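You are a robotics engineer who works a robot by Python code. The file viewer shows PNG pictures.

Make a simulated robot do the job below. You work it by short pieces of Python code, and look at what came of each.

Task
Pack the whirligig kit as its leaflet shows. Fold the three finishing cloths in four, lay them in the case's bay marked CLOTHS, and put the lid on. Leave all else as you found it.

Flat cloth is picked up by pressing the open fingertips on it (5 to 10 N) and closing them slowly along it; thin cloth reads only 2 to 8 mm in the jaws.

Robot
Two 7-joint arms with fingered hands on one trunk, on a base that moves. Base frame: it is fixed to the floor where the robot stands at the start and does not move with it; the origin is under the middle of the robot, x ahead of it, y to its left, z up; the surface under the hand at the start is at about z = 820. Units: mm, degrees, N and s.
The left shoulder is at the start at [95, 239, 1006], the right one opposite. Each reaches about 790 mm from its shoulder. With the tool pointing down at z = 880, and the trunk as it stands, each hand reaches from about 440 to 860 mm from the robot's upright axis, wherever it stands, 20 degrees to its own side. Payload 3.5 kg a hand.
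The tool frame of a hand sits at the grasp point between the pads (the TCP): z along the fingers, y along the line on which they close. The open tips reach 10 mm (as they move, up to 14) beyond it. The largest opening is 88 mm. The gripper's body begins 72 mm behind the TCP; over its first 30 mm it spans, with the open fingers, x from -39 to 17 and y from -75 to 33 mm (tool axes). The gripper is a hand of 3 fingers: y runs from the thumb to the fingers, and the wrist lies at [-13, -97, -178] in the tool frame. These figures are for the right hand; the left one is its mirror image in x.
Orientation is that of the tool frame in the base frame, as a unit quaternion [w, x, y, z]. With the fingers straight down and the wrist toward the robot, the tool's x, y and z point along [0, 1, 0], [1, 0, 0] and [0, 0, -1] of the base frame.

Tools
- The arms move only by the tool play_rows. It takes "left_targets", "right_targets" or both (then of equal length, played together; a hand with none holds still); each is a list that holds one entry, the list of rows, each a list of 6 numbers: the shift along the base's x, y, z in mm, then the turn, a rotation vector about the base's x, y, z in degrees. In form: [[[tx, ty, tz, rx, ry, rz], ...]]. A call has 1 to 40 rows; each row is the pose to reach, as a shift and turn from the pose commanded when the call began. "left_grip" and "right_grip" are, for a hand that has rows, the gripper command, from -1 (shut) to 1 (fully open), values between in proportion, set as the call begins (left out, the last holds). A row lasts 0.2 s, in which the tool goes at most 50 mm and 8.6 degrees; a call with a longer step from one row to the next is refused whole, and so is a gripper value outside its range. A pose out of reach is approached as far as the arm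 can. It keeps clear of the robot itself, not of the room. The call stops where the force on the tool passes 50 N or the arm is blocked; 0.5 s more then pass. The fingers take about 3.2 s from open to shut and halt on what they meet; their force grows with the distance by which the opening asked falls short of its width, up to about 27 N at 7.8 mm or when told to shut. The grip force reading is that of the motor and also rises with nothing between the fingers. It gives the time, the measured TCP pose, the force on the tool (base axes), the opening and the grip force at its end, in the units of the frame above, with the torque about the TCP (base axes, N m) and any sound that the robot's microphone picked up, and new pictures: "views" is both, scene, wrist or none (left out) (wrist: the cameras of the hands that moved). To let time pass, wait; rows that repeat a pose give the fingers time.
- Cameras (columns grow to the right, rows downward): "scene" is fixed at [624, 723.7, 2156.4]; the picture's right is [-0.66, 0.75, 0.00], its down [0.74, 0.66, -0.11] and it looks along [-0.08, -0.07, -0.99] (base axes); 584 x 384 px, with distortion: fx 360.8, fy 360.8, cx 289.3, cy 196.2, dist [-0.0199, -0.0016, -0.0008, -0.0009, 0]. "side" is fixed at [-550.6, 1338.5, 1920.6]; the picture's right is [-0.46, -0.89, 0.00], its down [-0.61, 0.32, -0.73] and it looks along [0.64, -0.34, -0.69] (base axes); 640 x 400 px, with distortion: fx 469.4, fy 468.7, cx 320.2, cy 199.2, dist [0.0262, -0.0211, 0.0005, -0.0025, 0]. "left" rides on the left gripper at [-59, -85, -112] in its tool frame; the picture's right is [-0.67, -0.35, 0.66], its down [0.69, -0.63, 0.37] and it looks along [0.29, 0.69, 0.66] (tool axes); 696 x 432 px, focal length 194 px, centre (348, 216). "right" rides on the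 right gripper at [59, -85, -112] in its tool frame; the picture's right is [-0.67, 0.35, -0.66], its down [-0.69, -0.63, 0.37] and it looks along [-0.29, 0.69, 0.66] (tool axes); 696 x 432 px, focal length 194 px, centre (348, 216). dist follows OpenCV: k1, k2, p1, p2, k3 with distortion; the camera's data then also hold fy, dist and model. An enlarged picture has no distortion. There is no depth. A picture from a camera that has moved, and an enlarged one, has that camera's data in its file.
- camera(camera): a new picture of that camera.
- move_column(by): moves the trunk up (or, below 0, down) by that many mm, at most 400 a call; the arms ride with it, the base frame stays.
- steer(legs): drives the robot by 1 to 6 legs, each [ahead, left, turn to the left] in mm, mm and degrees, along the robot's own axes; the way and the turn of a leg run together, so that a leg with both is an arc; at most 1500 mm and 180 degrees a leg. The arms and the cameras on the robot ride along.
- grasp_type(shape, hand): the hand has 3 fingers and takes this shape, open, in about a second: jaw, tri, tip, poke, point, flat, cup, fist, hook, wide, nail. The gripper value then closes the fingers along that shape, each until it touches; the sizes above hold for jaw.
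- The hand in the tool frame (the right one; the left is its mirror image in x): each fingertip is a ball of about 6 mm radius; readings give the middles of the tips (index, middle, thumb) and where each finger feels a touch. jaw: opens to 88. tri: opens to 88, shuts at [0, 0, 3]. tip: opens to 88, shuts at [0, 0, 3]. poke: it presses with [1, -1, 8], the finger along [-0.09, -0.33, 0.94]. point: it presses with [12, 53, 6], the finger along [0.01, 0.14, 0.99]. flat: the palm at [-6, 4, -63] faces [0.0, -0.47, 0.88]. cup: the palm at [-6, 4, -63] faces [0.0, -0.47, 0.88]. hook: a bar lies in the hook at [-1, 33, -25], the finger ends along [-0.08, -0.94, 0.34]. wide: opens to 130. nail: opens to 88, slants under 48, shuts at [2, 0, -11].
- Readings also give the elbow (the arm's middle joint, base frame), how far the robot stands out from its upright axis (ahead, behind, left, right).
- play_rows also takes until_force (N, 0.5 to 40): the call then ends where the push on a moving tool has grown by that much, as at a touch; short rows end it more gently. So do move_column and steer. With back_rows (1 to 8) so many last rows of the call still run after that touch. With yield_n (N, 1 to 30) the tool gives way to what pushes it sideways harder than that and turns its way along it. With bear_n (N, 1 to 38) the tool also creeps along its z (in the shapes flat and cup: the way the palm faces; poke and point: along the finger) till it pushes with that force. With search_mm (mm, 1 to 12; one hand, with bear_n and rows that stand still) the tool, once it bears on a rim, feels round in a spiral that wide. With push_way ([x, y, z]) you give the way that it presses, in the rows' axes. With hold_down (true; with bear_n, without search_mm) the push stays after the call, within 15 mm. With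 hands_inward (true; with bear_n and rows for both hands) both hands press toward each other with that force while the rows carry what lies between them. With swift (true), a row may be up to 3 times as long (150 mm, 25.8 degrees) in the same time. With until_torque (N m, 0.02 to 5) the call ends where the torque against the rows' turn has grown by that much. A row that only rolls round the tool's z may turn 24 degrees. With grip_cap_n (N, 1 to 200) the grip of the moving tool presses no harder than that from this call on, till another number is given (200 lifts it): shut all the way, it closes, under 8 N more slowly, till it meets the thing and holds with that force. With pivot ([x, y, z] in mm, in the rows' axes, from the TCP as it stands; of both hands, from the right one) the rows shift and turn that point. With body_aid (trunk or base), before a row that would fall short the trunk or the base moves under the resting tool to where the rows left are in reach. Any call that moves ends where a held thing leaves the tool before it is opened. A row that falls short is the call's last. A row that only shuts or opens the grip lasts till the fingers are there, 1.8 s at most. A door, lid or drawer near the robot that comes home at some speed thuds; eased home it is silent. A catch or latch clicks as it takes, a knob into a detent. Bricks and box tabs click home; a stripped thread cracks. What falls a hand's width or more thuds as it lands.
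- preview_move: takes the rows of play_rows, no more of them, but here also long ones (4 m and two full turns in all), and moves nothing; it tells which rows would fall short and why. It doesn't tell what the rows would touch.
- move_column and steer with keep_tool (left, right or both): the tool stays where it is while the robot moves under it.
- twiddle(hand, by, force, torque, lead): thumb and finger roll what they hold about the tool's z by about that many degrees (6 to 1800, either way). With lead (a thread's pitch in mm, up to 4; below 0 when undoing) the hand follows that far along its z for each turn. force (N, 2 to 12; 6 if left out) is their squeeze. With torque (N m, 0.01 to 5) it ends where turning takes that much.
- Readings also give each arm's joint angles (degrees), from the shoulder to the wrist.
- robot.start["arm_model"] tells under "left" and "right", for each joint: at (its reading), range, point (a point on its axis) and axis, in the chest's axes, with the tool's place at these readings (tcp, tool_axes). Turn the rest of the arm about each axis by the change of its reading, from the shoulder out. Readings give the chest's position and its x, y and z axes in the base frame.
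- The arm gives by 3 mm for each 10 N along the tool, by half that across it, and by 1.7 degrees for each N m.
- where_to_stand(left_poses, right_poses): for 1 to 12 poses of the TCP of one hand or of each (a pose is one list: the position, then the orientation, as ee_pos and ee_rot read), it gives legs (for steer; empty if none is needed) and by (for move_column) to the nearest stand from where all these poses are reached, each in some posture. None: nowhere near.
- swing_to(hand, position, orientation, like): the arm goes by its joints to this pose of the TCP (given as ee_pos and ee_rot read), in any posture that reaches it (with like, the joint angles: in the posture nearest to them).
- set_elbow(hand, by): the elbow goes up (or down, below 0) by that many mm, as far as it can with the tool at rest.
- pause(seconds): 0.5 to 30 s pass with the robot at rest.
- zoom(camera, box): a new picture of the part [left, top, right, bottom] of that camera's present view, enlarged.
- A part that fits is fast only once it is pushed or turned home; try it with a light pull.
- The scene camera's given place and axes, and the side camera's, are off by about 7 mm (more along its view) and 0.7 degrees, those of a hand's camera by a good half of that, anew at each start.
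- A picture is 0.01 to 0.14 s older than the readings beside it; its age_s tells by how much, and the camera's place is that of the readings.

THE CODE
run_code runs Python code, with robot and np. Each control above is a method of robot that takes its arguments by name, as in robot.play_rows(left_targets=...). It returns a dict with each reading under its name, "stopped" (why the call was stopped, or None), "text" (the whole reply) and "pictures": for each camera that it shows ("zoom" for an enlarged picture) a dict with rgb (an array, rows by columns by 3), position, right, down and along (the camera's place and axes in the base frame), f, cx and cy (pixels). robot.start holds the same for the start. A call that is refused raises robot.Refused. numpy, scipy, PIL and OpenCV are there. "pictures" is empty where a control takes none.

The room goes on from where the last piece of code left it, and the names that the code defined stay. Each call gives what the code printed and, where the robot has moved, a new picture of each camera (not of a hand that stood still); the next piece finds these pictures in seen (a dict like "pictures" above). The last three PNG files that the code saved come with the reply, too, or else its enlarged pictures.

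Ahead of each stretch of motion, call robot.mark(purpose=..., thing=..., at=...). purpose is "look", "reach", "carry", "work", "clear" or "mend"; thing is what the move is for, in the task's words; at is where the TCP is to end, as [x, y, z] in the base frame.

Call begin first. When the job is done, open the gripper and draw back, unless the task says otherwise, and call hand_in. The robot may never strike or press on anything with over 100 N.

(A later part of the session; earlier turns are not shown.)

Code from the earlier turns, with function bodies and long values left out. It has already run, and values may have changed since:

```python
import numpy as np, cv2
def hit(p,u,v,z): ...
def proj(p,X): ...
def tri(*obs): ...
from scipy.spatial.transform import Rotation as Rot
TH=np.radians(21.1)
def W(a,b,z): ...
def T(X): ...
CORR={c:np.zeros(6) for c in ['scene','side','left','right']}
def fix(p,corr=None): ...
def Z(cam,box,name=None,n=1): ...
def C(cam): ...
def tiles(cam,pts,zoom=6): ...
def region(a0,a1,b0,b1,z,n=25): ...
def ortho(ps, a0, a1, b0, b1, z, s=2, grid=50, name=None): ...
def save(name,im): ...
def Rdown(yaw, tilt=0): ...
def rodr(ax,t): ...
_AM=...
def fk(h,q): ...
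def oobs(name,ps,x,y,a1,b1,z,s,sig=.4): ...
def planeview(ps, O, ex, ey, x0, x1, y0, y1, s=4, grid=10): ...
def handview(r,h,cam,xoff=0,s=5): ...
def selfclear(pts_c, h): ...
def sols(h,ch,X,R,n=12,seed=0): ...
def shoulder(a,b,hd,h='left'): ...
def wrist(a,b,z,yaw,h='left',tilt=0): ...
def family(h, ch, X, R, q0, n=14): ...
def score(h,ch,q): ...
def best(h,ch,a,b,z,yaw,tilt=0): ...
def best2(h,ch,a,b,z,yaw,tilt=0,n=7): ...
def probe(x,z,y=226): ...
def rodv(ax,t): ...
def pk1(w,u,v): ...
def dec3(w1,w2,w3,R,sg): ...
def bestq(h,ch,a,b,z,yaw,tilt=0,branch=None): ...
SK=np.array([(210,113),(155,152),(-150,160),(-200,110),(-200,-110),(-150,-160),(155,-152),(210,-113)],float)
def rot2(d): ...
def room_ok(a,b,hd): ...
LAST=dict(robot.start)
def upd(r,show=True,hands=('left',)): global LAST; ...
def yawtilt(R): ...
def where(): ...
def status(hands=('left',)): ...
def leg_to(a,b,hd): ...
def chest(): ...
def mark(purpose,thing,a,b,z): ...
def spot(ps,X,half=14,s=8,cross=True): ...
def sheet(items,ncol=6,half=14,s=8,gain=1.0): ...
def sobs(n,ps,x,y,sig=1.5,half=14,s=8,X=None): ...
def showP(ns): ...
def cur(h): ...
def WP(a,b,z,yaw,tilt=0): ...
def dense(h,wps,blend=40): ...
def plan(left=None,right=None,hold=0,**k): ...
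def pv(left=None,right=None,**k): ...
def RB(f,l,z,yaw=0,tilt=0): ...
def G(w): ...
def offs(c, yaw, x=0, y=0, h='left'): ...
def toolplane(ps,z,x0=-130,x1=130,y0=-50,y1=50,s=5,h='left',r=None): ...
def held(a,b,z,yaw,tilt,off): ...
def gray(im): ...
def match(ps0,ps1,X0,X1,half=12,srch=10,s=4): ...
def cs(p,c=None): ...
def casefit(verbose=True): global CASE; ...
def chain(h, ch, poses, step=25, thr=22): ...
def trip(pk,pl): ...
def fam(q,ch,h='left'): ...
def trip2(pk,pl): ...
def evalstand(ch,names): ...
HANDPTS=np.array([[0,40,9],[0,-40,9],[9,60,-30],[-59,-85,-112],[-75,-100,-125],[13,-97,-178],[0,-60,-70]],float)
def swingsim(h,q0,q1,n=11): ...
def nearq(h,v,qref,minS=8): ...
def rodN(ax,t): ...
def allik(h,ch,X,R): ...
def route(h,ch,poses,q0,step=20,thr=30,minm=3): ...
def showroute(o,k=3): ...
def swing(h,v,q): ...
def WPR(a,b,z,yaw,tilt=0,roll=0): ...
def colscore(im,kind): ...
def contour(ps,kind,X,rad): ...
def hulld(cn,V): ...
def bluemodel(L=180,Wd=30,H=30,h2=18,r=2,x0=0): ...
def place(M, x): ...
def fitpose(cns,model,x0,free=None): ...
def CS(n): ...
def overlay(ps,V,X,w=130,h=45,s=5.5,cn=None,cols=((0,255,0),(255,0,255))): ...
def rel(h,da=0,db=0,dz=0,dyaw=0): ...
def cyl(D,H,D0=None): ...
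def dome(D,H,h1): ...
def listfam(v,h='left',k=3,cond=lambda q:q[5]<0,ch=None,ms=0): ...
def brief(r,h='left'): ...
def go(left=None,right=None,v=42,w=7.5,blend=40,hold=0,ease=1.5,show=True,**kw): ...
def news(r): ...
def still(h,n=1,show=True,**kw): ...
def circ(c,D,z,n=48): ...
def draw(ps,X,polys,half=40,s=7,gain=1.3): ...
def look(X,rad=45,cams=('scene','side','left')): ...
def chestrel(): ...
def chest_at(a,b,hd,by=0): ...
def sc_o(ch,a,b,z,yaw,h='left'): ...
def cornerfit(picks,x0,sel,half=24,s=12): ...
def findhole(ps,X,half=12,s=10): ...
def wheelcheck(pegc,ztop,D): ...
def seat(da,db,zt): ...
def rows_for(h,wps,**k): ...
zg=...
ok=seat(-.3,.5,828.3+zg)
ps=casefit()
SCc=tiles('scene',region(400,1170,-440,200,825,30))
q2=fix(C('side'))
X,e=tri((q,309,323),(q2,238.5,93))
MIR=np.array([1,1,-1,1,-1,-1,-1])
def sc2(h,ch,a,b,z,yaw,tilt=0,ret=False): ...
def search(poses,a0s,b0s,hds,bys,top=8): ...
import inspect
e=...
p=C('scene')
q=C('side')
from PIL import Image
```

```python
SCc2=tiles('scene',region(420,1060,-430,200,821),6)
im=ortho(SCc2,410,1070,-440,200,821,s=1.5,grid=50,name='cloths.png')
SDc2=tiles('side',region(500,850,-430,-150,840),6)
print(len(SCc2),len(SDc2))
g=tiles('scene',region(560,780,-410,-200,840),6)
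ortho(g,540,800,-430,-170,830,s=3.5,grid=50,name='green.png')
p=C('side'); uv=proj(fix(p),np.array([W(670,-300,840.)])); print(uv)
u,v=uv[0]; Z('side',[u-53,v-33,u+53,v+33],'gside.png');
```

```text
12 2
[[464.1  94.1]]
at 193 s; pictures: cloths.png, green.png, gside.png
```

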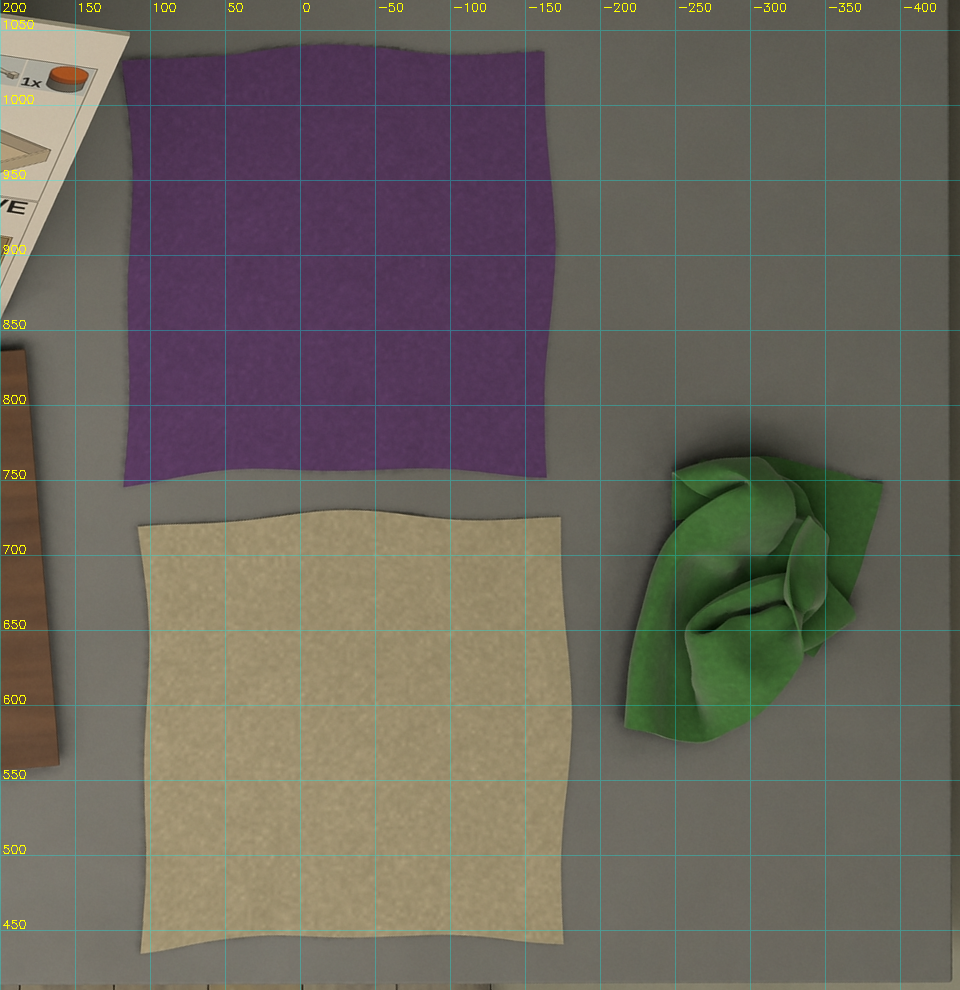

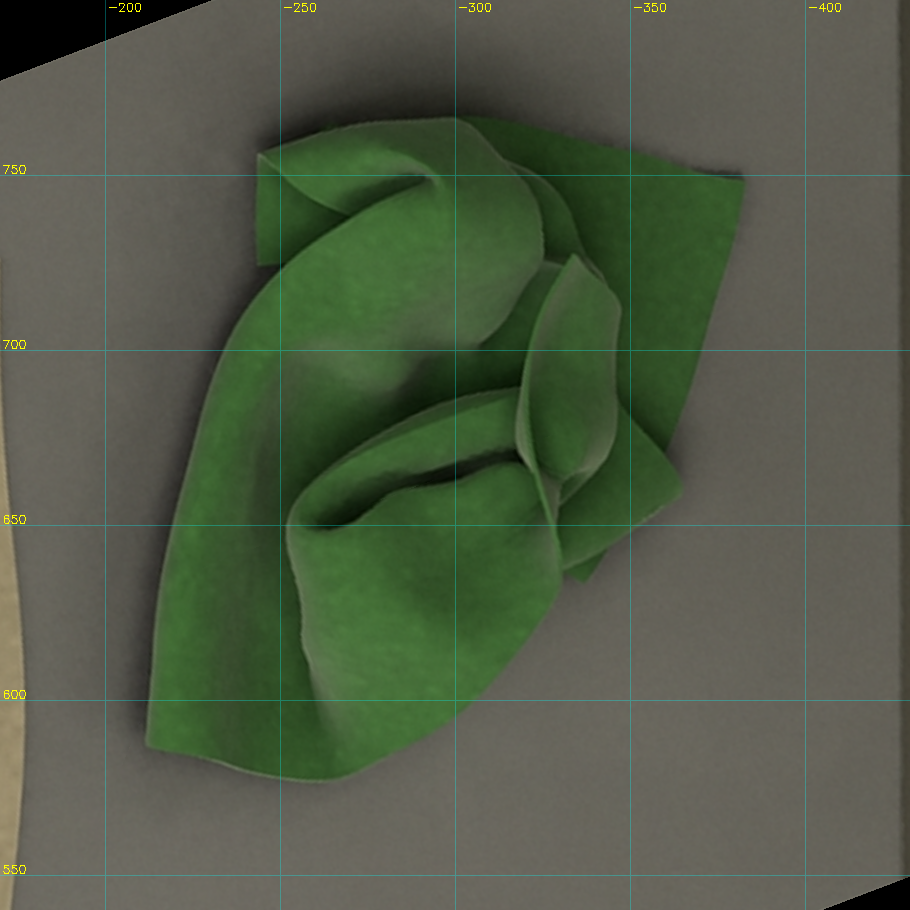

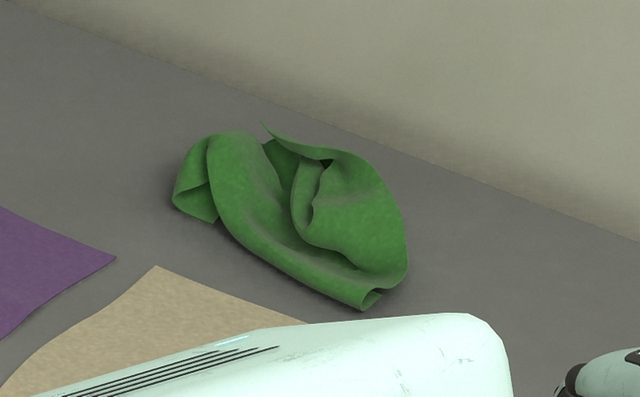

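```python
a0,b0,h0=where()
def torobot(p): return rot2(-h0)@(np.array(p[:2])-[a0,b0])
pts={k:(torobot(T(LAST[k])),LAST[k][2]) for k in ['left_ee_pos','right_ee_pos','left_elbow','right_elbow']}
print({k:(v[0].round(),v[1]) for k,v in pts.items()})
leg=leg_to(140,160,-5); print(leg)
def arc(leg,t,start):
    th=leg[2]*t; v=np.array(leg[:2])*t; c=rot2(th/2)@v*np.sinc(np.radians(th)/2/np.pi); return np.array(start[:2])+rot2(start[2])@c, start[2]+th
for t in np.linspace(0,1,6):
    c,h=arc(leg,t,(a0,b0,h0)); print(c.round(),round(h),'front',round((SK@rot2(h).T)[:,0].max()+c[0]),[ (c+rot2(h)@v[0]).round() for v in pts.values()])
print(MIR); cp,cR=chestrel(); print(cp,cR)
def chest_as(a,b,hd):
    cp,cR=chestrel(); Rz=Rot.from_euler('z',hd+np.degrees(TH),degrees=True).as_matrix(); return W(a,b,0.)+Rz@cp,Rz@cR
ch=chest_as(140,160,-5)
for h,v in [('left',(462,88,829,-40)),('left',(583,88,960,-40)),('left',(705,88,840,-40)),('right',(465,-153,829,40)),('right',(583,-153,960,40)),('right',(710,-153,840,40)),('right',(654,-155,829,90)),('right',(654,-30,950,90)),('right',(654,88,840,90)),('left',(654,-25,829,-90)),('left',(654,90,829,-90))]:
    s,q,e=sc2(h,ch,*v,ret=True); print(h,v,round(s),None if q is None else (q.round(),e.round()))
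```

```text
{'left_ee_pos': (array([255., 673.]), 940.2), 'right_ee_pos': (array([ 425., -251.]), 1181.9), 'left_elbow': (array([-91., 510.]), 1126.0), 'right_elbow': (array([ 167., -504.]), 1289.0)}
[343.9920386326917, -691.8095890398919, 46.6]
[164. 911.] -52 front 383 [array([ 850., 1129.]), array([232., 422.]), array([ 508., 1299.]), array([-127.,  467.])]
[110. 767.] -42 front 342 [array([ 752., 1093.]), array([256., 295.]), array([ 386., 1205.]), array([-106.,  281.])]
[ 80. 615.] -33 front 318 [array([ 660., 1041.]), array([301., 173.]), array([ 282., 1093.]), array([-54., 101.])]
[ 75. 461.] -24 front 313 [array([579., 975.]), array([364.,  60.]), array([197., 965.]), array([ 26., -68.])]
[ 95. 308.] -14 front 327 [array([509., 897.]), array([445., -40.]), array([134., 825.]), array([ 132., -222.])]
[140. 160.] -5 front 359 [array([453., 808.]), array([ 542., -127.]), array([ 94., 676.]), array([ 262., -357.])]
[ 1  1 -1  1 -1 -1 -1]
[  -6.6    2.6 1203.5] [[ 1.   0.   0.1]
 [-0.   1.   0. ]
 [-0.1 -0.   1. ]]
left (462, 88, 829, -40) 48 (array([ 48.,  25., -77., 116.,  41., -91.,  90.]), array([ 428.,  446., 1005.]))
left (583, 88, 960, -40) 59 (array([ 79.,  36., -76., 109.,  69., -77.,  83.]), array([ 505.,  446., 1164.]))
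left (705, 88, 840, -40) 46 (array([ 73.,  23., -80.,  66.,  66., -47.,  49.]), array([ 495.,  392., 1108.]))
right (465, -153, 829, 40) 28 (array([  -2.,   55.,  -13.,  119., -136.,   65.,  143.]), array([ 129., -324., 1021.]))
right (583, -153, 960, 40) 28 (array([  27.,   54.,  -11.,  108., -136.,   89.,  140.]), array([ 261., -320., 1048.]))
right (710, -153, 840, 40) 48 (array([ 74.,  53., -96.,  62., -56.,  32., 124.]), array([ 400., -268., 1163.]))
right (654, -155, 829, 90) 29 (array([ 70.,  46., -90.,  44., -59.,  77.,  54.]), array([ 409., -245., 1134.]))
right (654, -30, 950, 90) 67 (array([ 68.,  47., -58.,  72., -95.,  84.,  91.]), array([ 408., -251., 1142.]))
right (654, 88, 840, 90) 51 (array([ 78.,  29., -92.,  59., -64.,  53.,  93.]), array([ 452., -156., 1140.]))
left (654, -25, 829, -90) -99 None
left (654, 90, 829, -90) 45 (array([ 69.,  22., -74.,  59., 115., -54., -35.]), array([ 490.,  396., 1093.]))
at 193 s; pictures: none, as the robot has not moved
```

```python
p=C('side'); Z('side',[480,130,640,330],'door.png')
def fams(h,ch,v,k=4,ms=10):
    m=_AM[h]; Q,S,E=allik(h,ch,W(*v[:3]),Rdown(*v[3:])); Et=T(E) if len(E) else E; print(h,v)
    if len(Q)==0: return
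    for q_,s_,e_ in [x for x in zip(Q,S,Et) if x[1]>ms and x[0][1]>0 and x[0][0]<125][::k]: print('  ',q_.round().astype(int),round(s_),e_.round().astype(int))
fams('right',ch,(465,-153,829,40))
fams('right',ch,(710,-153,840,40))
```

```text
right (465, -153, 829, 40)
   [  9  74 -35 120  74 -42   6] 49 [ 170 -368 1105]
   [ -1  59 -16 119  78 -60   0] 50 [ 135 -335 1037]
   [ -4  42  -4 119  80 -79  -4] 46 [ 119 -282  976]
   [ -4  26   7 119  81 -97  -7] 22 [ 122 -213  930]
   [  88   78 -137  120  -31  -16  122] 10 [ 313 -342 1255]
   [ 56  86 -95 121  39 -16  42] 46 [ 250 -371 1204]
   [ 19  81 -50 120  68 -33  12] 48 [ 193 -375 1139]
   [   1   63  -20  119 -132   56  152] 20 [ 142 -345 1053]
   [  -4   47   -6  119 -142   74  135] 22 [ 121 -297  990]
   [  88   78 -137  120  141   16  -67] 10 [ 313 -342 1255]
right (710, -153, 840, 40)
   [ 59  51 -66  61 114 -46 -25] 50 [ 377 -275 1112]
   [ 50  45 -44  61 100 -58 -20] 54 [ 364 -263 1071]
   [ 45  37 -25  61  88 -71 -19] 53 [ 358 -239 1036]
   [ 42  27  -6  60  78 -82 -21] 50 [ 357 -205 1010]
   [ 43  17  11  60  66 -91 -25] 40 [ 364 -166  995]
   [ 46   8  29  61  54 -98 -31] 31 [ 376 -125  995]
   [  52    0   48   61   40 -102  -39] 23 [ 392  -87 1008]
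   [  77   52 -102   61  148  -29  -45] 16 [ 405 -264 1173]
   [ 65  52 -78  61 123 -40 -29] 41 [ 386 -275 1133]
   [  55   48  -55   61 -101   52  131] 41 [ 370 -271 1092]
   [  47   41  -34   61 -121   64  125] 43 [ 360 -253 1053]
   [  43   32  -15   60 -140   76  117] 24 [ 357 -223 1022]
   [ 89   0 132  61 103  81  48] 15 [ 464  -46 1152]
   [  87   48 -126   61   -6   25   96] 21 [ 426 -239 1204]
   [  77   52 -102   61  -47   29  120] 45 [ 405 -264 1173]
   [ 65  52 -78  61 -78  40 130] 42 [ 386 -275 1133]
at 193 s; pictures: door.png
```

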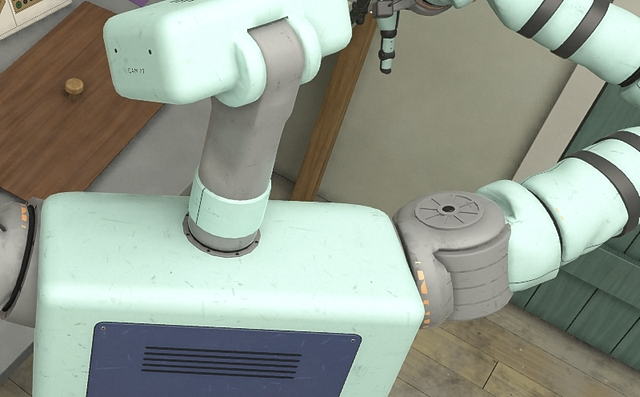

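```python
p=fix(C('side'))
def ray(p,u,v):
    X0=hit(p,u,v,0.); X1=hit(p,u,v,1000.); return T(X0),T(X1)
def onb(p,u,v,b):
    A,B=ray(p,u,v); t=(b-A[1])/(B[1]-A[1]); return A+(B-A)*t
for uv in [(480+545/4,130+125/4*1.0),(480+600/4,130+80/4),(480+560/4,130+315/4),(480+635/4,130+360/4)]:
    pass
z=fix(Z('side',[480,130,640,230]))
Image.fromarray(z['rgb']).save('d1.png')
z2=fix(Z('scene',[140,0,260,80])); Image.fromarray(z2['rgb']).save('d2.png')
z3=fix(Z('side',[520,220,640,340])); Image.fromarray(z3['rgb']).save('d3.png')
print(z['rgb'].shape,z2['rgb'].shape,z3['rgb'].shape)
for uv in [(520,160),(555,165),(600,40),(600,85)]: print(uv,onb(z,*uv,-440).round())
print(T(hit(z,565,318,0.)),T(hit(z,635,358,0.)))
```

```text
(397, 640, 3) (385, 584, 3) (397, 640, 3)
Traceback (most recent call last):
  File "code103", line 3, in ray
    X0=hit(p,u,v,0.); X1=hit(p,u,v,1000.); return T(X0),T(X1)
  File "code4", line 10, in hit
    o,d=ray(p,u,v); return o+d*(z-o[2])/d[2]
        ~~~^^^^^^^
  File "code103", line 3, in ray
    X0=hit(p,u,v,0.); X1=hit(p,u,v,1000.); return T(X0),T(X1)
  File "code4", line 10, in hit
    o,d=ray(p,u,v); return o+d*(z-o[2])/d[2]
        ~~~^^^^^^^
RecursionError: maximum recursion depth exceeded
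at 193 s; pictures: d1.png, d2.png, d3.png
```

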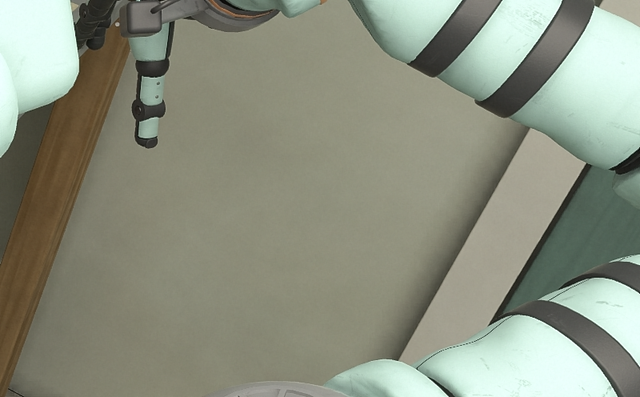

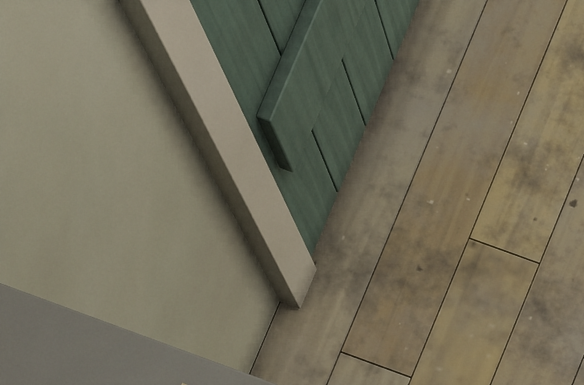

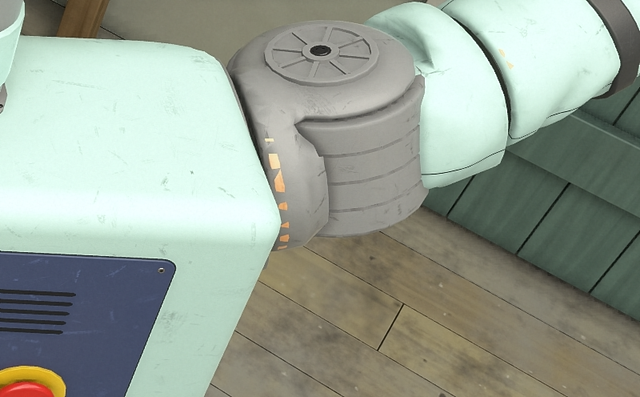

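```python
import linecache
src=''.join(linecache.getlines('code4')); i=src.find('def ray')
exec(src[i:src.find('def hit')])
for uv in [(298,308),(316,267),(280,302),(250,373),(420,5)]: print(uv,T(hit(z2,*uv,0.)).round())
print(T(hit(z3,425,207,0.)).round(),T(hit(z3,635,325,0.)).round())
ch=chest_as(140,160,-5)
q0=np.array(LAST['right_joint angles'])
def swingsim2(h,ch,q0,q1,n=11):
    cp,cR=ch; hp=HANDPTS*([1,1,1] if h=='left' else [-1,1,1])
    for t in np.linspace(0,1,n):
        p,R,pts,_=fk(h,np.array(q0)+(np.array(q1)-np.array(q0))*t); H=T((p+hp@R.T)@cR.T+cp)
        print('  %.1f'%t,T(cR@p+cp).round(),'lowest',round(H[:,2].min()),'bmin',round(H[:,1].min()),'elbow',T(cR@pts[3]+cp).round(),'toolz',np.round(T(cR@R[:,2]),1))
def nearq2(h,ch,v,qref,minS=8):
    Q,S,E=allik(h,ch,W(*v[:3]),Rdown(*v[3:])); k=S>minS; Q,S=Q[k],S[k]; i=np.linalg.norm(Q-qref,axis=1).argmin(); return Q[i],S[i]
q1,s=nearq2('right',ch,(465,-153,890,40),[5,55,-16,119,78,-60,0]); print(q1.round(),s); swingsim2('right',ch,q0,q1)
q2,s=nearq2('right',ch,(465,-153,890,40),[5,55,-16,119,-136,65,143]); print(q2.round(),s); swingsim2('right',ch,q0,q2)
```

```text
(298, 308) [  45. -451.    0.]
(316, 267) [ -16. -450.    0.]
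(280, 302) [  46. -477.    0.]
(250, 373) [ 151. -476.    0.]
(420, 5) [-411. -460.    0.]
[ -87. -463.    0.] [-383. -455.    0.]
[  1.  68. -12. 126.  85. -63.   8.] 35.76841517311453
  0.0 [ 539. -129. 1184.] lowest 1174 bmin -149 elbow [ 260. -358. 1288.] toolz [ 0. -0. -1.]
  0.1 [ 518.  -58. 1164.] lowest 1150 bmin -153 elbow [ 266. -360. 1268.] toolz [-0.2  0.4 -0.9]
  0.2 [ 499.   -1. 1179.] lowest 1159 bmin -158 elbow [ 269. -363. 1245.] toolz [-0.3  0.8 -0.5]
  0.3 [ 501.   28. 1216.] lowest 1173 bmin -164 elbow [ 267. -365. 1221.] toolz [-0.3  1.  -0. ]
  0.4 [ 529.   22. 1250.] lowest 1186 bmin -171 elbow [ 262. -367. 1197.] toolz [0.  0.9 0.4]
  0.5 [ 576.  -14. 1255.] lowest 1191 bmin -190 elbow [ 252. -368. 1173.] toolz [0.4 0.6 0.7]
  0.6 [ 619.  -68. 1216.] lowest 1152 bmin -219 elbow [ 238. -369. 1149.] toolz [0.8 0.2 0.5]
  0.7 [ 637. -121. 1137.] lowest 1071 bmin -222 elbow [ 220. -368. 1128.] toolz [ 1.  -0.1  0.1]
  0.8 [ 615. -155. 1039.] lowest 1019 bmin -206 elbow [ 198. -366. 1108.] toolz [ 0.9 -0.3 -0.4]
  0.9 [ 553. -165.  949.] lowest 936 bmin -215 elbow [ 173. -363. 1091.] toolz [ 0.5 -0.2 -0.8]
  1.0 [ 465. -153.  890.] lowest 881 bmin -225 elbow [ 145. -358. 1078.] toolz [-0.  0. -1.]
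[  -0.   63.   -9.  126. -132.   68.  150.] 21.87688786973297
  0.0 [ 539. -129. 1184.] lowest 1174 bmin -149 elbow [ 260. -358. 1288.] toolz [ 0. -0. -1.]
  0.1 [ 551. -108. 1159.] lowest 1146 bmin -152 elbow [ 268. -360. 1266.] toolz [ 0.   0.3 -0.9]
  0.2 [ 564.  -96. 1137.] lowest 1117 bmin -156 elbow [ 272. -362. 1242.] toolz [ 0.1  0.6 -0.8]
  0.3 [ 577.  -93. 1115.] lowest 1085 bmin -160 elbow [ 271. -364. 1217.] toolz [ 0.3  0.7 -0.6]
  0.4 [ 587. -101. 1090.] lowest 1048 bmin -173 elbow [ 266. -365. 1190.] toolz [ 0.6  0.7 -0.4]
  0.5 [ 588. -116. 1059.] lowest 1013 bmin -224 elbow [ 257. -365. 1163.] toolz [ 0.8  0.5 -0.3]
  0.6 [ 578. -134. 1022.] lowest 985 bmin -256 elbow [ 242. -365. 1137.] toolz [ 0.9  0.2 -0.4]
  0.7 [ 557. -149.  983.] lowest 953 bmin -261 elbow [ 222. -363. 1113.] toolz [ 0.8 -0.1 -0.6]
  0.8 [ 528. -157.  946.] lowest 926 bmin -238 elbow [ 199. -360. 1092.] toolz [ 0.6 -0.2 -0.8]
  0.9 [ 495. -158.  914.] lowest 902 bmin -214 elbow [ 171. -355. 1074.] toolz [ 0.3 -0.2 -0.9]
  1.0 [ 465. -153.  890.] lowest 881 bmin -225 elbow [ 140. -349. 1059.] toolz [-0.  0. -1.]
at 193 s; pictures: none, as the robot has not moved
```

```python
mark('reach','beige finishing cloth',453,808,940)
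r=robot.steer(legs=[leg_to(140,165,-5)]); upd(r,True,['left','right']); news(r); print(r['text'])
```

```text
t 197.6 stopped: None base [130.6 177.6  -6.7] chest z 1203.5
  left [461.7 812.  939.5] yaw/tilt/roll (np.float64(10.0), 0.2, 0.1) F [-0.3 -0.7 -0.2] w 61.9 gf 0.1 q [-39  63  43  93  98 -63   6] elbow [ 101.  689. 1126.]
  right [ 523.8 -125.  1182.7] yaw/tilt/roll (np.float64(3.1), -0.1, -0.2) F [-1.5  1.4  1.2] w 87.6 gf 0.1 q [  79   90  -45  126 -121   93 -158] elbow [ 238. -348. 1289.]
time: 197.6
left_ee_pos: [138.4, 923.8, 939.5]
left_ee_rot: [0.0, 0.492, 0.871, 0.002]
left_force: [0.0, -0.7, -0.2]
left_ft_torque: [0.24, -0.24, 0.15]
left_grip_width: 61.9
left_grip_force: 0.1
left_shape: jaw
left_fingertips: [[-5.3, 37.4, 2.7], [9.8, 36.7, 2.9], [0.0, -38.6, 2.1]]
left_joint angles: [-38.8, 63.2, 42.7, 93.2, 97.5, -62.6, 6.5]
left_elbow: [-154.0, 679.0, 1126.0]
right_ee_pos: [533.7, 72.0, 1182.7]
right_ee_rot: [0.001, 0.543, 0.84, -0.002]
right_force: [-1.9, 0.8, 1.2]
right_ft_torque: [0.04, -0.18, -0.06]
right_grip_width: 87.6
right_grip_force: 0.1
right_shape: jaw
right_fingertips: [[4.6, 48.5, 1.7], [-9.2, 50.4, 3.2], [-0.7, -49.6, 1.1]]
right_joint angles: [78.9, 90.3, -44.8, 126.0, -120.9, 92.9, -158.5]
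right_elbow: [347.0, -239.0, 1289.0]
trunk travel left (down, up): [-279.0, 175.0]
robot x, y, heading: [57.9, 212.7, 14.4]
stands out: [490.0, 260.0, 710.0, 570.0]
chest position: [52.4, 209.7, 1203.5]
chest axes: [[0.9661, 0.2444, -0.0831], [-0.2454, 0.9694, -0.002], [0.08, 0.0223, 0.9965]]
stops so far: 1
at 198 s; pictures: scene, right, left, side
```

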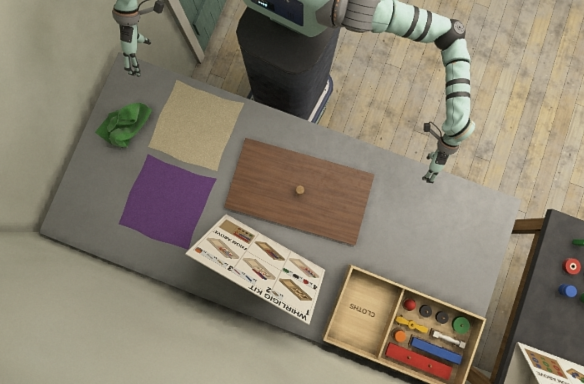

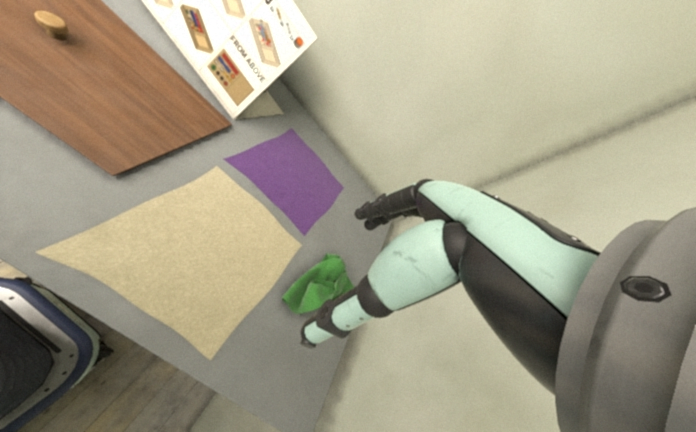

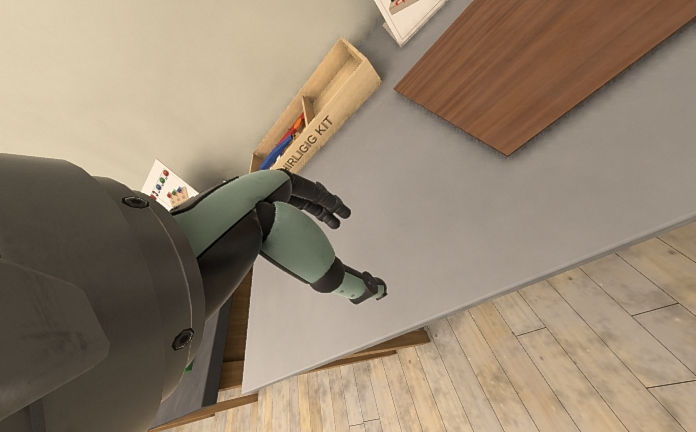

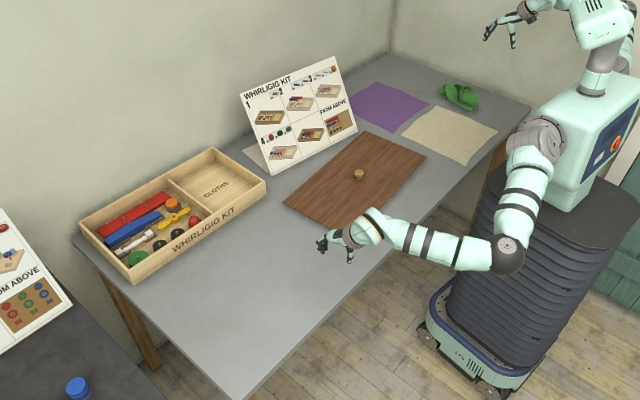

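```python
def zoomat(cam,X,k=6,name=None):
    p=C(cam); H,Wd=p['rgb'].shape[:2]; u,v=proj(fix(p),np.array(X)); w=Wd/k/2; h=H/k/2
    u=np.clip(u,w,Wd-w); v=np.clip(v,h,H-h); return fix(Z(cam,[u-w,v-h,u+w,v+h],name))
Gr=zoomat('right',W(670,-300,845.),6,'g_r.png'); Gs=zoomat('side',W(670,-300,845.),6,'g_s.png'); Gc=zoomat('scene',W(670,-300,845.),6,'g_c.png')
ch=chest()
L1=[(455,90,829,-40),(583,88,960,-40),(705,88,840,-40)]
R1=[(460,-156,829,40),(583,-153,960,40),(710,-153,840,40),(654,-155,870,90),(654,-155,829,90),(654,-30,950,90),(654,88,840,90)]
print(chain('left',ch,L1)); print(chain('right',ch,R1))
o=route('left',ch,[(461.7,812,939.5,10),(600,560,980,-10),(560,250,950,-35),(455,90,880,-40),(455,90,829,-40)],LAST['left_joint angles']); showroute(o,5)
```

```text
[(45, array([ 45.,  23., -73., 115.,  41., -93.,  88.]), array([ 78.,  22., -89.,  63.,  70., -42.,  52.])), (13, array([ 111.,    5., -132.,  114.,   37.,  -59.,  159.]), array([ 78.,  22., -89.,  63.,  70., -42.,  52.])), (6, array([  8.,  -2., -43., 113., 144.,  97., 162.]), array([ 46., -15.,   5.,  62., 158.,  77., 140.]))]
[(3, array([ 12.,  74., -36., 116.,  79., -42.,   0.]), array([ 66.,  23., -63.,  52., 122., -73., -50.])), (3, array([   3.,   10.,   19.,  115.,   82., -116.,  -12.]), array([ 66.,  23., -63.,  52., 122., -73., -50.])), (3, array([  92.,  -11.,  140.,  116.,   -2., -117., -110.]), array([ 66.,  23., -63.,  52., 122., -73., -50.])), (3, array([  67.,   84., -108.,  117.,   37.,  -10.,   43.]), array([ 66.,  23., -63.,  52., 122., -73., -50.])), (3, array([ 12.,  -8.,  36., 116., 155., 137.,  59.]), array([ 56., -14.,  29.,  51., 153., 118.,  49.])), (3, array([ 85., -17., 131., 116., 100., 126.,  -6.]), array([ 56., -14.,  29.,  51., 153., 118.,  49.])), (3, array([  -1.,   31.,    5.,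  115., -153.,   94.,  115.]), array([ 78.,  26., -91.,  52., -63.,  58.,  87.])), (3, array([  89.,   77., -136.,  116.,  -41.,  -12.,  129.]), array([ 78.,  26., -91.,  52., -63.,  58.,  87.]))]
   [462. 812. 940.  10.] [-35.  61.  43.  92.  96. -67.   7.] [ 104.  687. 1109.]
   [511. 722. 954.   3.] [-18.  52.  42. 106.  89. -89.  20.] [ 150.  663. 1040.]
   [560. 632. 968.  -4.] [ -7.  54.  30. 113.  87. -93.  31.] [ 199.  664. 1038.]
   [597. 539. 978. -12.] [  5.  55.  15. 117.  85. -98.  41.] [ 258.  653. 1035.]
   [584. 436. 968. -20.] [  12.   51.    2.  126.   81. -101.   50.] [ 288.  631. 1019.]
   [571. 333. 958. -28.] [  23.   46.  -16.  130.   75. -105.   59.] [ 335.  594. 1007.]
   [550. 234. 943. -36.] [  33.   38.  -33.  128.   68. -106.   66.] [379. 541. 998.]
   [497. 154. 908. -38.] [  37.   29.  -50.  127.   56. -108.   77.] [391. 489. 983.]
   [455.  90. 854. -40.] [  39.   20.  -65.  118.   43. -101.   82.] [389. 442. 969.]
   [455.  90. 829. -40.] [ 37.  21. -67. 115.  39. -96.  80.] [381. 446. 963.]
  lowest elbow 963
at 198 s; pictures: g_r.png, g_s.png, g_c.png
```

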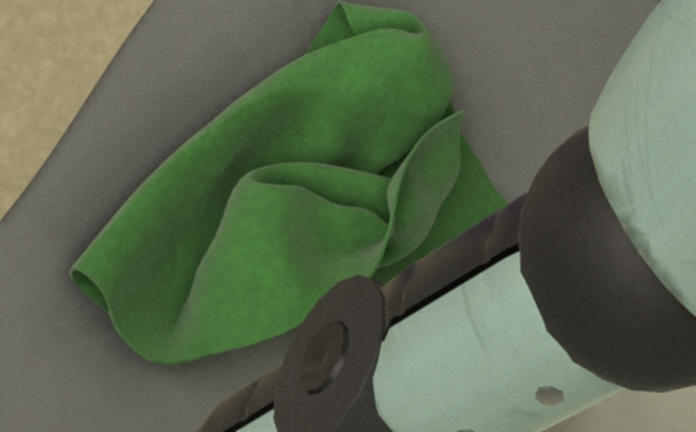

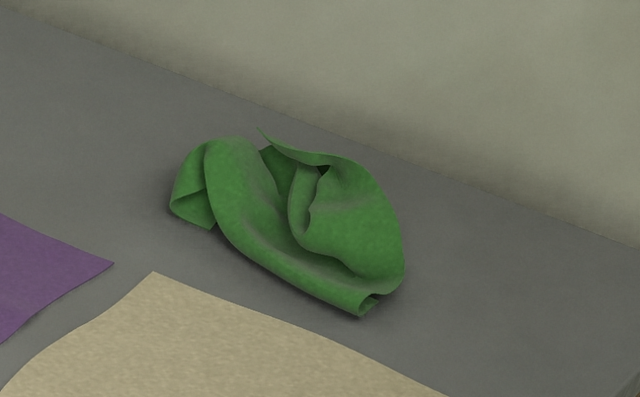

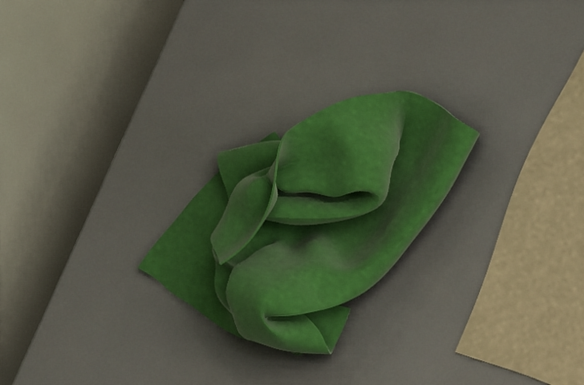

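```python
print(T(tri((Gc,222,263),(Gs,258,128),(Gr,463,111))[0]) if isinstance(tri((Gc,222,263),(Gs,258,128),(Gr,463,111)),tuple) else T(tri((Gc,222,263),(Gs,258,128),(Gr,463,111))))
for yaw in(-42,-25,-15,0):
    print(yaw,chain('left',ch,[(466,79,829,-42),(466,65,829,-42),(558,65,930,(yaw-42)/2),(650,65,845,yaw)])[:1], chain('right',ch,[(472,-147,829,42),(472,-133,829,42),(564,-133,930,-(yaw-42)/2),(656,-133,845,-yaw)])[:1])
for a in (620,635,650):
    print(a,[round(bestq('right',ch,a,-150,829,y)[0]) for y in(70,80,90)],[round(bestq('left',ch,a,b,829,-90)[0]) for b in(-25,0,30,60,90)])
```

```text
[ 730.7 -308.2  875.5]
-42 [(46, array([  77.,   24., -101.,  112.,   44.,  -75.,  113.]), array([ 78.,  24., -90.,  76.,  61., -48.,  67.]))] [(58, array([  8.,  63., -25., 114.,  83., -56.,  -4.]), array([ 43.,  46., -37.,  75.,  94., -63., -14.]))]
-25 [(44, array([ 46.,  22., -72., 112.,  41., -90.,  84.]), array([ 79.,  21., -91.,  77.,  58., -62.,  93.]))] [(58, array([  8.,  63., -25., 114.,  83., -56.,  -4.]), array([ 54.,  57., -65.,  83.,  81., -42.,  19.]))]
-15 [(41, array([ 46.,  22., -72., 112.,  41., -90.,  84.]), array([ 80.,  18., -91.,  76.,  59., -70., 105.]))] [(58, array([ 18.,  73., -41., 114.,  81., -42.,  -1.]), array([ 54.,  57., -66.,  86.,  68., -45.,  40.]))]
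0 [(37, array([ 46.,  22., -72., 112.,  41., -90.,  84.]), array([ 81.,  14., -92.,  72.,  65., -81., 122.]))] [(56, array([ 18.,  73., -41., 114.,  81., -42.,  -1.]), array([ 55.,  56., -67.,  90.,  57., -55.,  69.]))]
620 [62, 52, 41] [17, 32, 39, 44, 49]
635 [53, 42, 28] [-3, 21, 36, 43, 48]
650 [44, 30, 12] [-99, 3, 25, 38, 46]
at 198 s; pictures: none, as the robot has not moved
```

```python
v=(475,-147,905,42)
q1,s=nearq('right',v,[8,60,-18,122,83,-62,0]); print(q1.round(),s)
mark('reach','beige finishing cloth',472,-147,830)
swing('right',v,q1)
wl=[WP(590,570,985,-10),WP(560,260,955,-35),WP(466,79,895,-42),WP(466,79,836,-42)]
wr=[WP(472,-147,880,42),WP(472,-147,836,42)]
pv(wl,wr);
```

```text
[ 10.  69. -17. 122.  91. -65.   5.] 44.76817728487532
t 201.6 stopped: None base [130.5 177.7  -6.7] chest z 1203.5
  right [ 474.3 -146.1  905.3] yaw/tilt/roll (np.float64(42.2), -0.1, -0.1) F [ 1.7 -0.2 -0.7] w 87.9 gf 0.1 q [ 10  71 -18 123  91 -62   5] elbow [ 155. -353. 1097.]
22 rows: every row is in reach
at 202 s; pictures: scene, right, side
```

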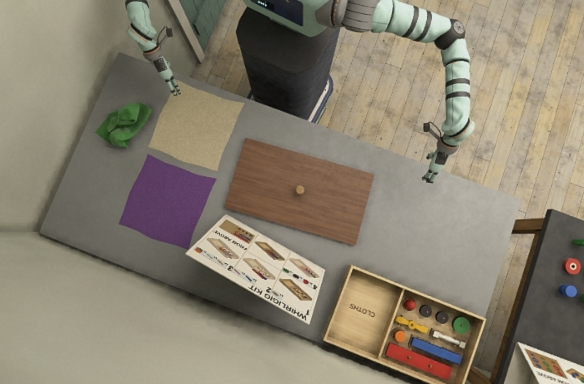

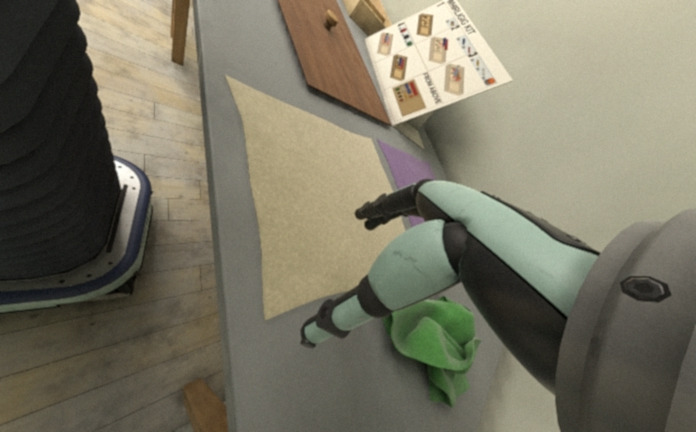

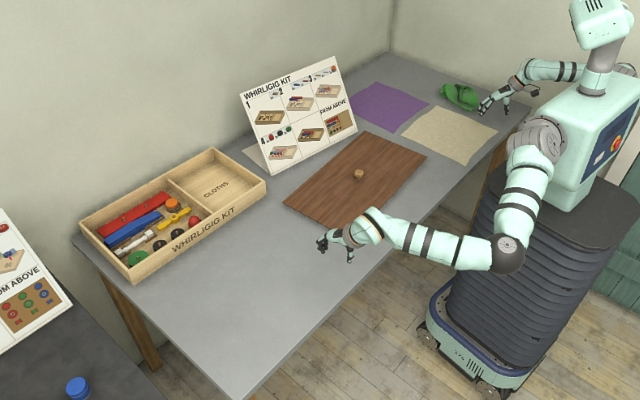

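```python
Gr2=zoomat('right',W(670,-300,845.),3.5,'g_r2.png')
zc=zoomat('right',W(441.7,-175,821.5),6,'c_r.png'); print(proj(zc,W(441.7,-175,821.5)))
ortho([zc],420,480,-200,-140,821.5,s=6,grid=10,name='c_ro.png');
```

```text
[348.9 214.9]
at 202 s; pictures: g_r2.png, c_r.png, c_ro.png
```

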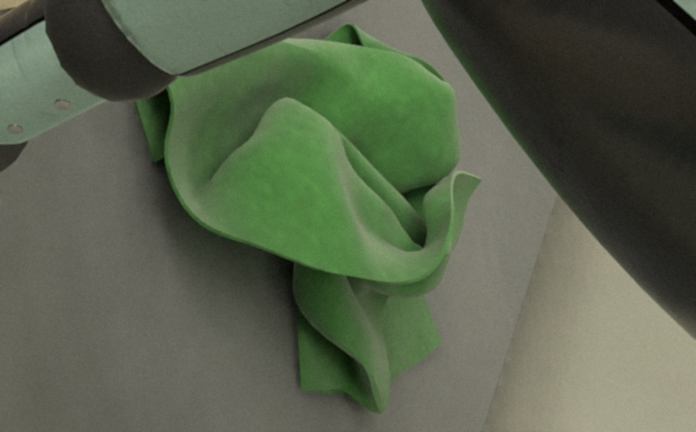

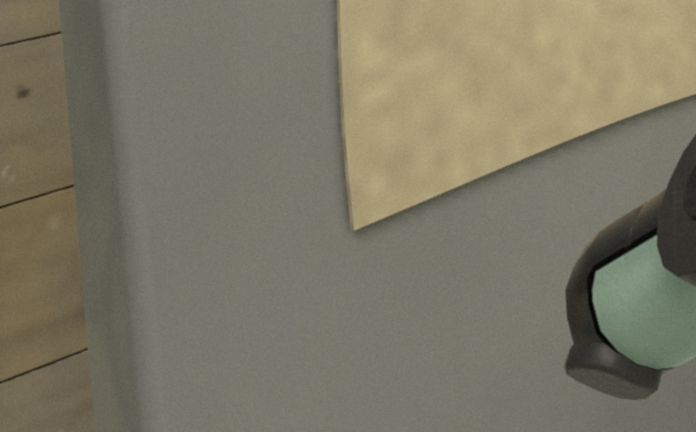

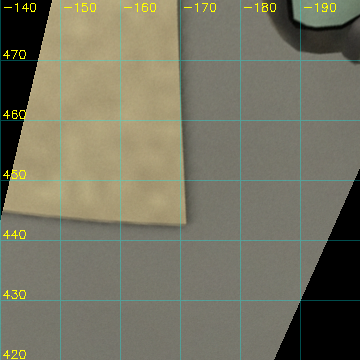

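```python
print(CORR)
print(T(hit(zc,354,230,821.8)))
raw=Z('right',[207,283,323,355]); print(T(hit(raw,*proj(raw,hit(zc,354,230,821.8)),821.8)))
print([k for k in zc])
```

```text
{'scene': array([ -0.3,  -0. ,  -0.5,  -3.1,  -0.5, -11.1]), 'side': array([-0.7,  0.3, -0.2, -1.5, -1.6,  4.1]), 'left': array([-0.3, -0.1,  0.1,  0.9,  5.4, -3.3]), 'right': array([ 0.2, -0.1,  0. , -3.2, -2. ,  7.9])}
[ 442.  -177.1  821.8]
[ 442.  -177.1  821.8]
['position', 'right', 'down', 'along', 'f', 'cx', 'cy', 'age_s', 'rgb', 'cam']
at 202 s; pictures: 824_zoom.png
```

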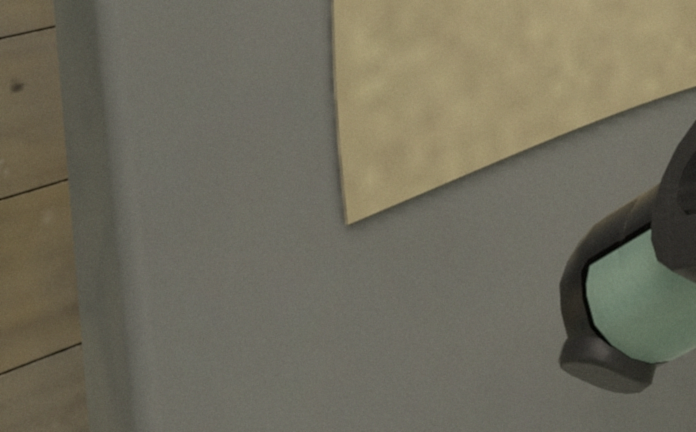

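```python
_fix0=fix
def fix(p,corr=None):
    if p.get('fixed'): return p
    q=_fix0(p,corr); q['fixed']=True; return q
for p_ in (Gr,Gs,Gc,Gr2,zc): p_['fixed']=True
print(T(tri((Gc,222,263),(Gs,258,128),(Gr,463,111))[0]))
mark('reach','beige finishing cloth',466,79,830)
wl=[WP(590,570,985,-10),WP(560,260,955,-35),WP(466,79,895,-42),WP(466,79,836,-42)]
wr=[WP(472,-147.5,880,42),WP(472,-147.5,836,42)]
r=go(wl,wr,left_grip=G(44),right_grip=G(44),grip_cap_n=15)
print(r['left_fingertips'],r['right_fingertips'])
```

```text
[ 730.7 -308.2  875.5]
t 207.2 stopped: None base [130.5 177.7  -6.7] chest z 1204.1
  left [466.2  79.1 836.6] yaw/tilt/roll (np.float64(-41.8), 0.1, 0.1) F [-1.2 -1.1 -3.2] w 43.7 gf 0.0 q [ 41  20 -67 114  41 -95  79] elbow [397. 438. 974.]
  right [ 473.3 -147.7  836.2] yaw/tilt/roll (np.float64(41.8), -0.1, -0.0) F [ 1.  -0.4  0.5] w 43.7 gf 0.0 q [  7  63 -23 116  83 -58  -2] elbow [ 147. -334. 1056.]
[[-5.0, 28.4, 2.6], [8.8, 28.6, 3.1], [0.0, -29.7, 2.8]] [[5.1, 28.2, 3.9], [-8.9, 27.9, 2.6], [-0.3, -27.3, 1.8]]
at 207 s; pictures: scene, right, left, side
```

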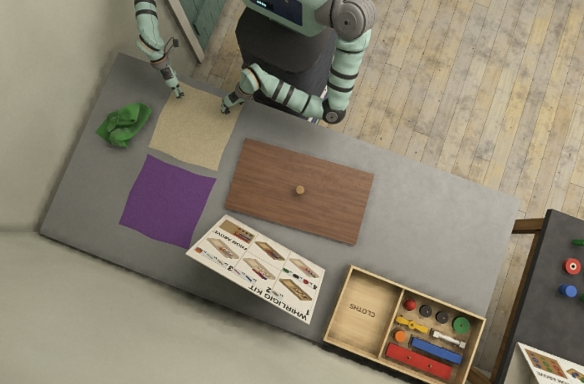

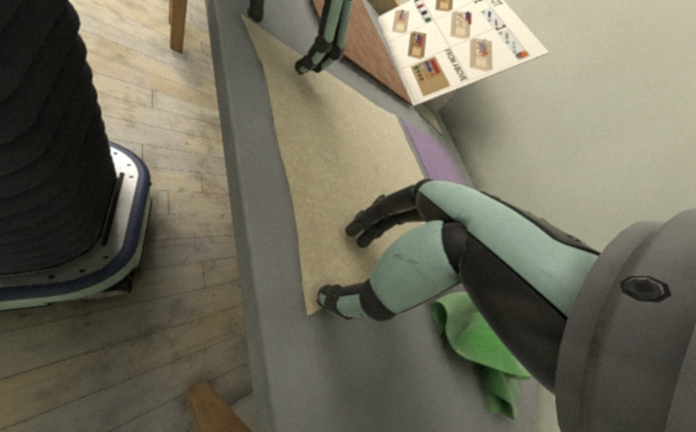

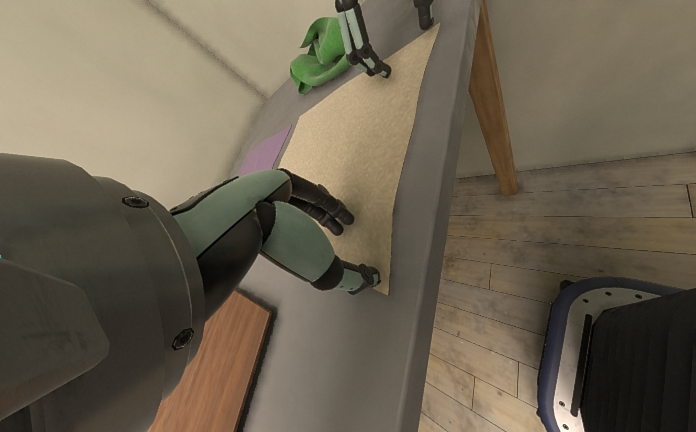

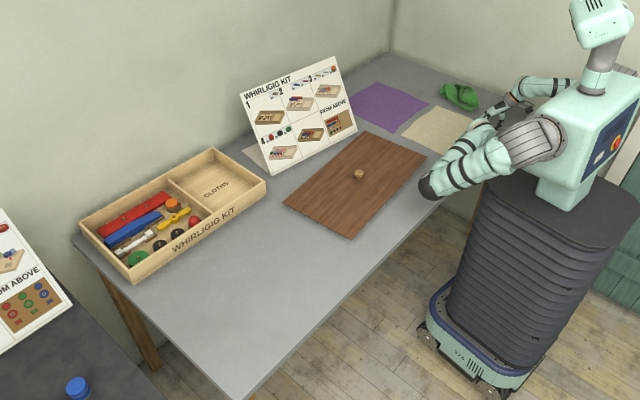

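```python
mark('work','beige finishing cloth',466,79,828)
r=still(['left','right'],5,bear_n=7); print(r['text'])
```

```text
t 208.7 stopped: None base [130.5 177.7  -6.7] chest z 1204.2
  left [466.   79.  830.5] yaw/tilt/roll (np.float64(-41.8), 0.1, 0.1) F [-0.6 -1.8  7.8] w 44.0 gf 0.1 q [ 40  20 -67 112  40 -93  79] elbow [396. 439. 973.]
  right [ 472.8 -147.7  830.1] yaw/tilt/roll (np.float64(41.7), 0.1, 0.0) F [ 1.  -1.7  8.5] w 44.0 gf 0.0 q [  7  62 -23 114  82 -57  -3] elbow [ 147. -332. 1052.]
time: 208.7
left_ee_pos: [406.3, 241.5, 830.5]
left_ee_rot: [0.0, 0.823, 0.569, 0.001]
left_force: [0.1, -1.9, 7.8]
left_mean force: [-0.09, -1.6, 4.72]
left_ft_torque: [0.09, -0.19, 0.15]
left_grip_width: 44.0
left_grip_force: 0.1
left_shape: jaw
left_fingertips: [[-5.0, 28.4, 2.6], [8.8, 28.6, 3.1], [-0.1, -27.9, 2.0]]
left_joint angles: [40.3, 20.3, -67.3, 112.4, 39.8, -92.8, 78.7]
left_elbow: [211.0, 552.0, 973.0]
right_ee_pos: [494.3, 32.4, 830.1]
right_ee_rot: [0.0, 0.235, 0.972, 0.001]
right_force: [1.5, -1.2, 8.5]
right_mean force: [1.53, -0.8, 4.05]
right_ft_torque: [-0.06, 0.16, 0.23]
right_grip_width: 44.0
right_grip_force: 0.0
right_shape: jaw
right_fingertips: [[4.9, 27.0, 2.6], [-8.9, 27.9, 2.6], [-0.1, -28.7, 1.2]]
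right_joint angles: [7.2, 62.2, -23.4, 114.5, 82.4, -57.1, -3.4]
right_elbow: [257.0, -257.0, 1052.0]
left joints allow a turn about the tool's z of: [290.0, -50.0]
right joints allow a turn about the tool's z of: [130.0, -240.0]
trunk travel left (down, up): [-279.0, 175.0]
robot x, y, heading: [57.8, 212.8, 14.4]
stands out: [430.0, 260.0, 350.0, 580.0]
chest position: [52.9, 206.6, 1204.2]
chest axes: [[0.9661, 0.2445, -0.0824], [-0.2452, 0.9695, 0.0008], [0.0801, 0.0195, 0.9966]]
stops so far: 1
at 209 s; pictures: scene, right, left, side
```

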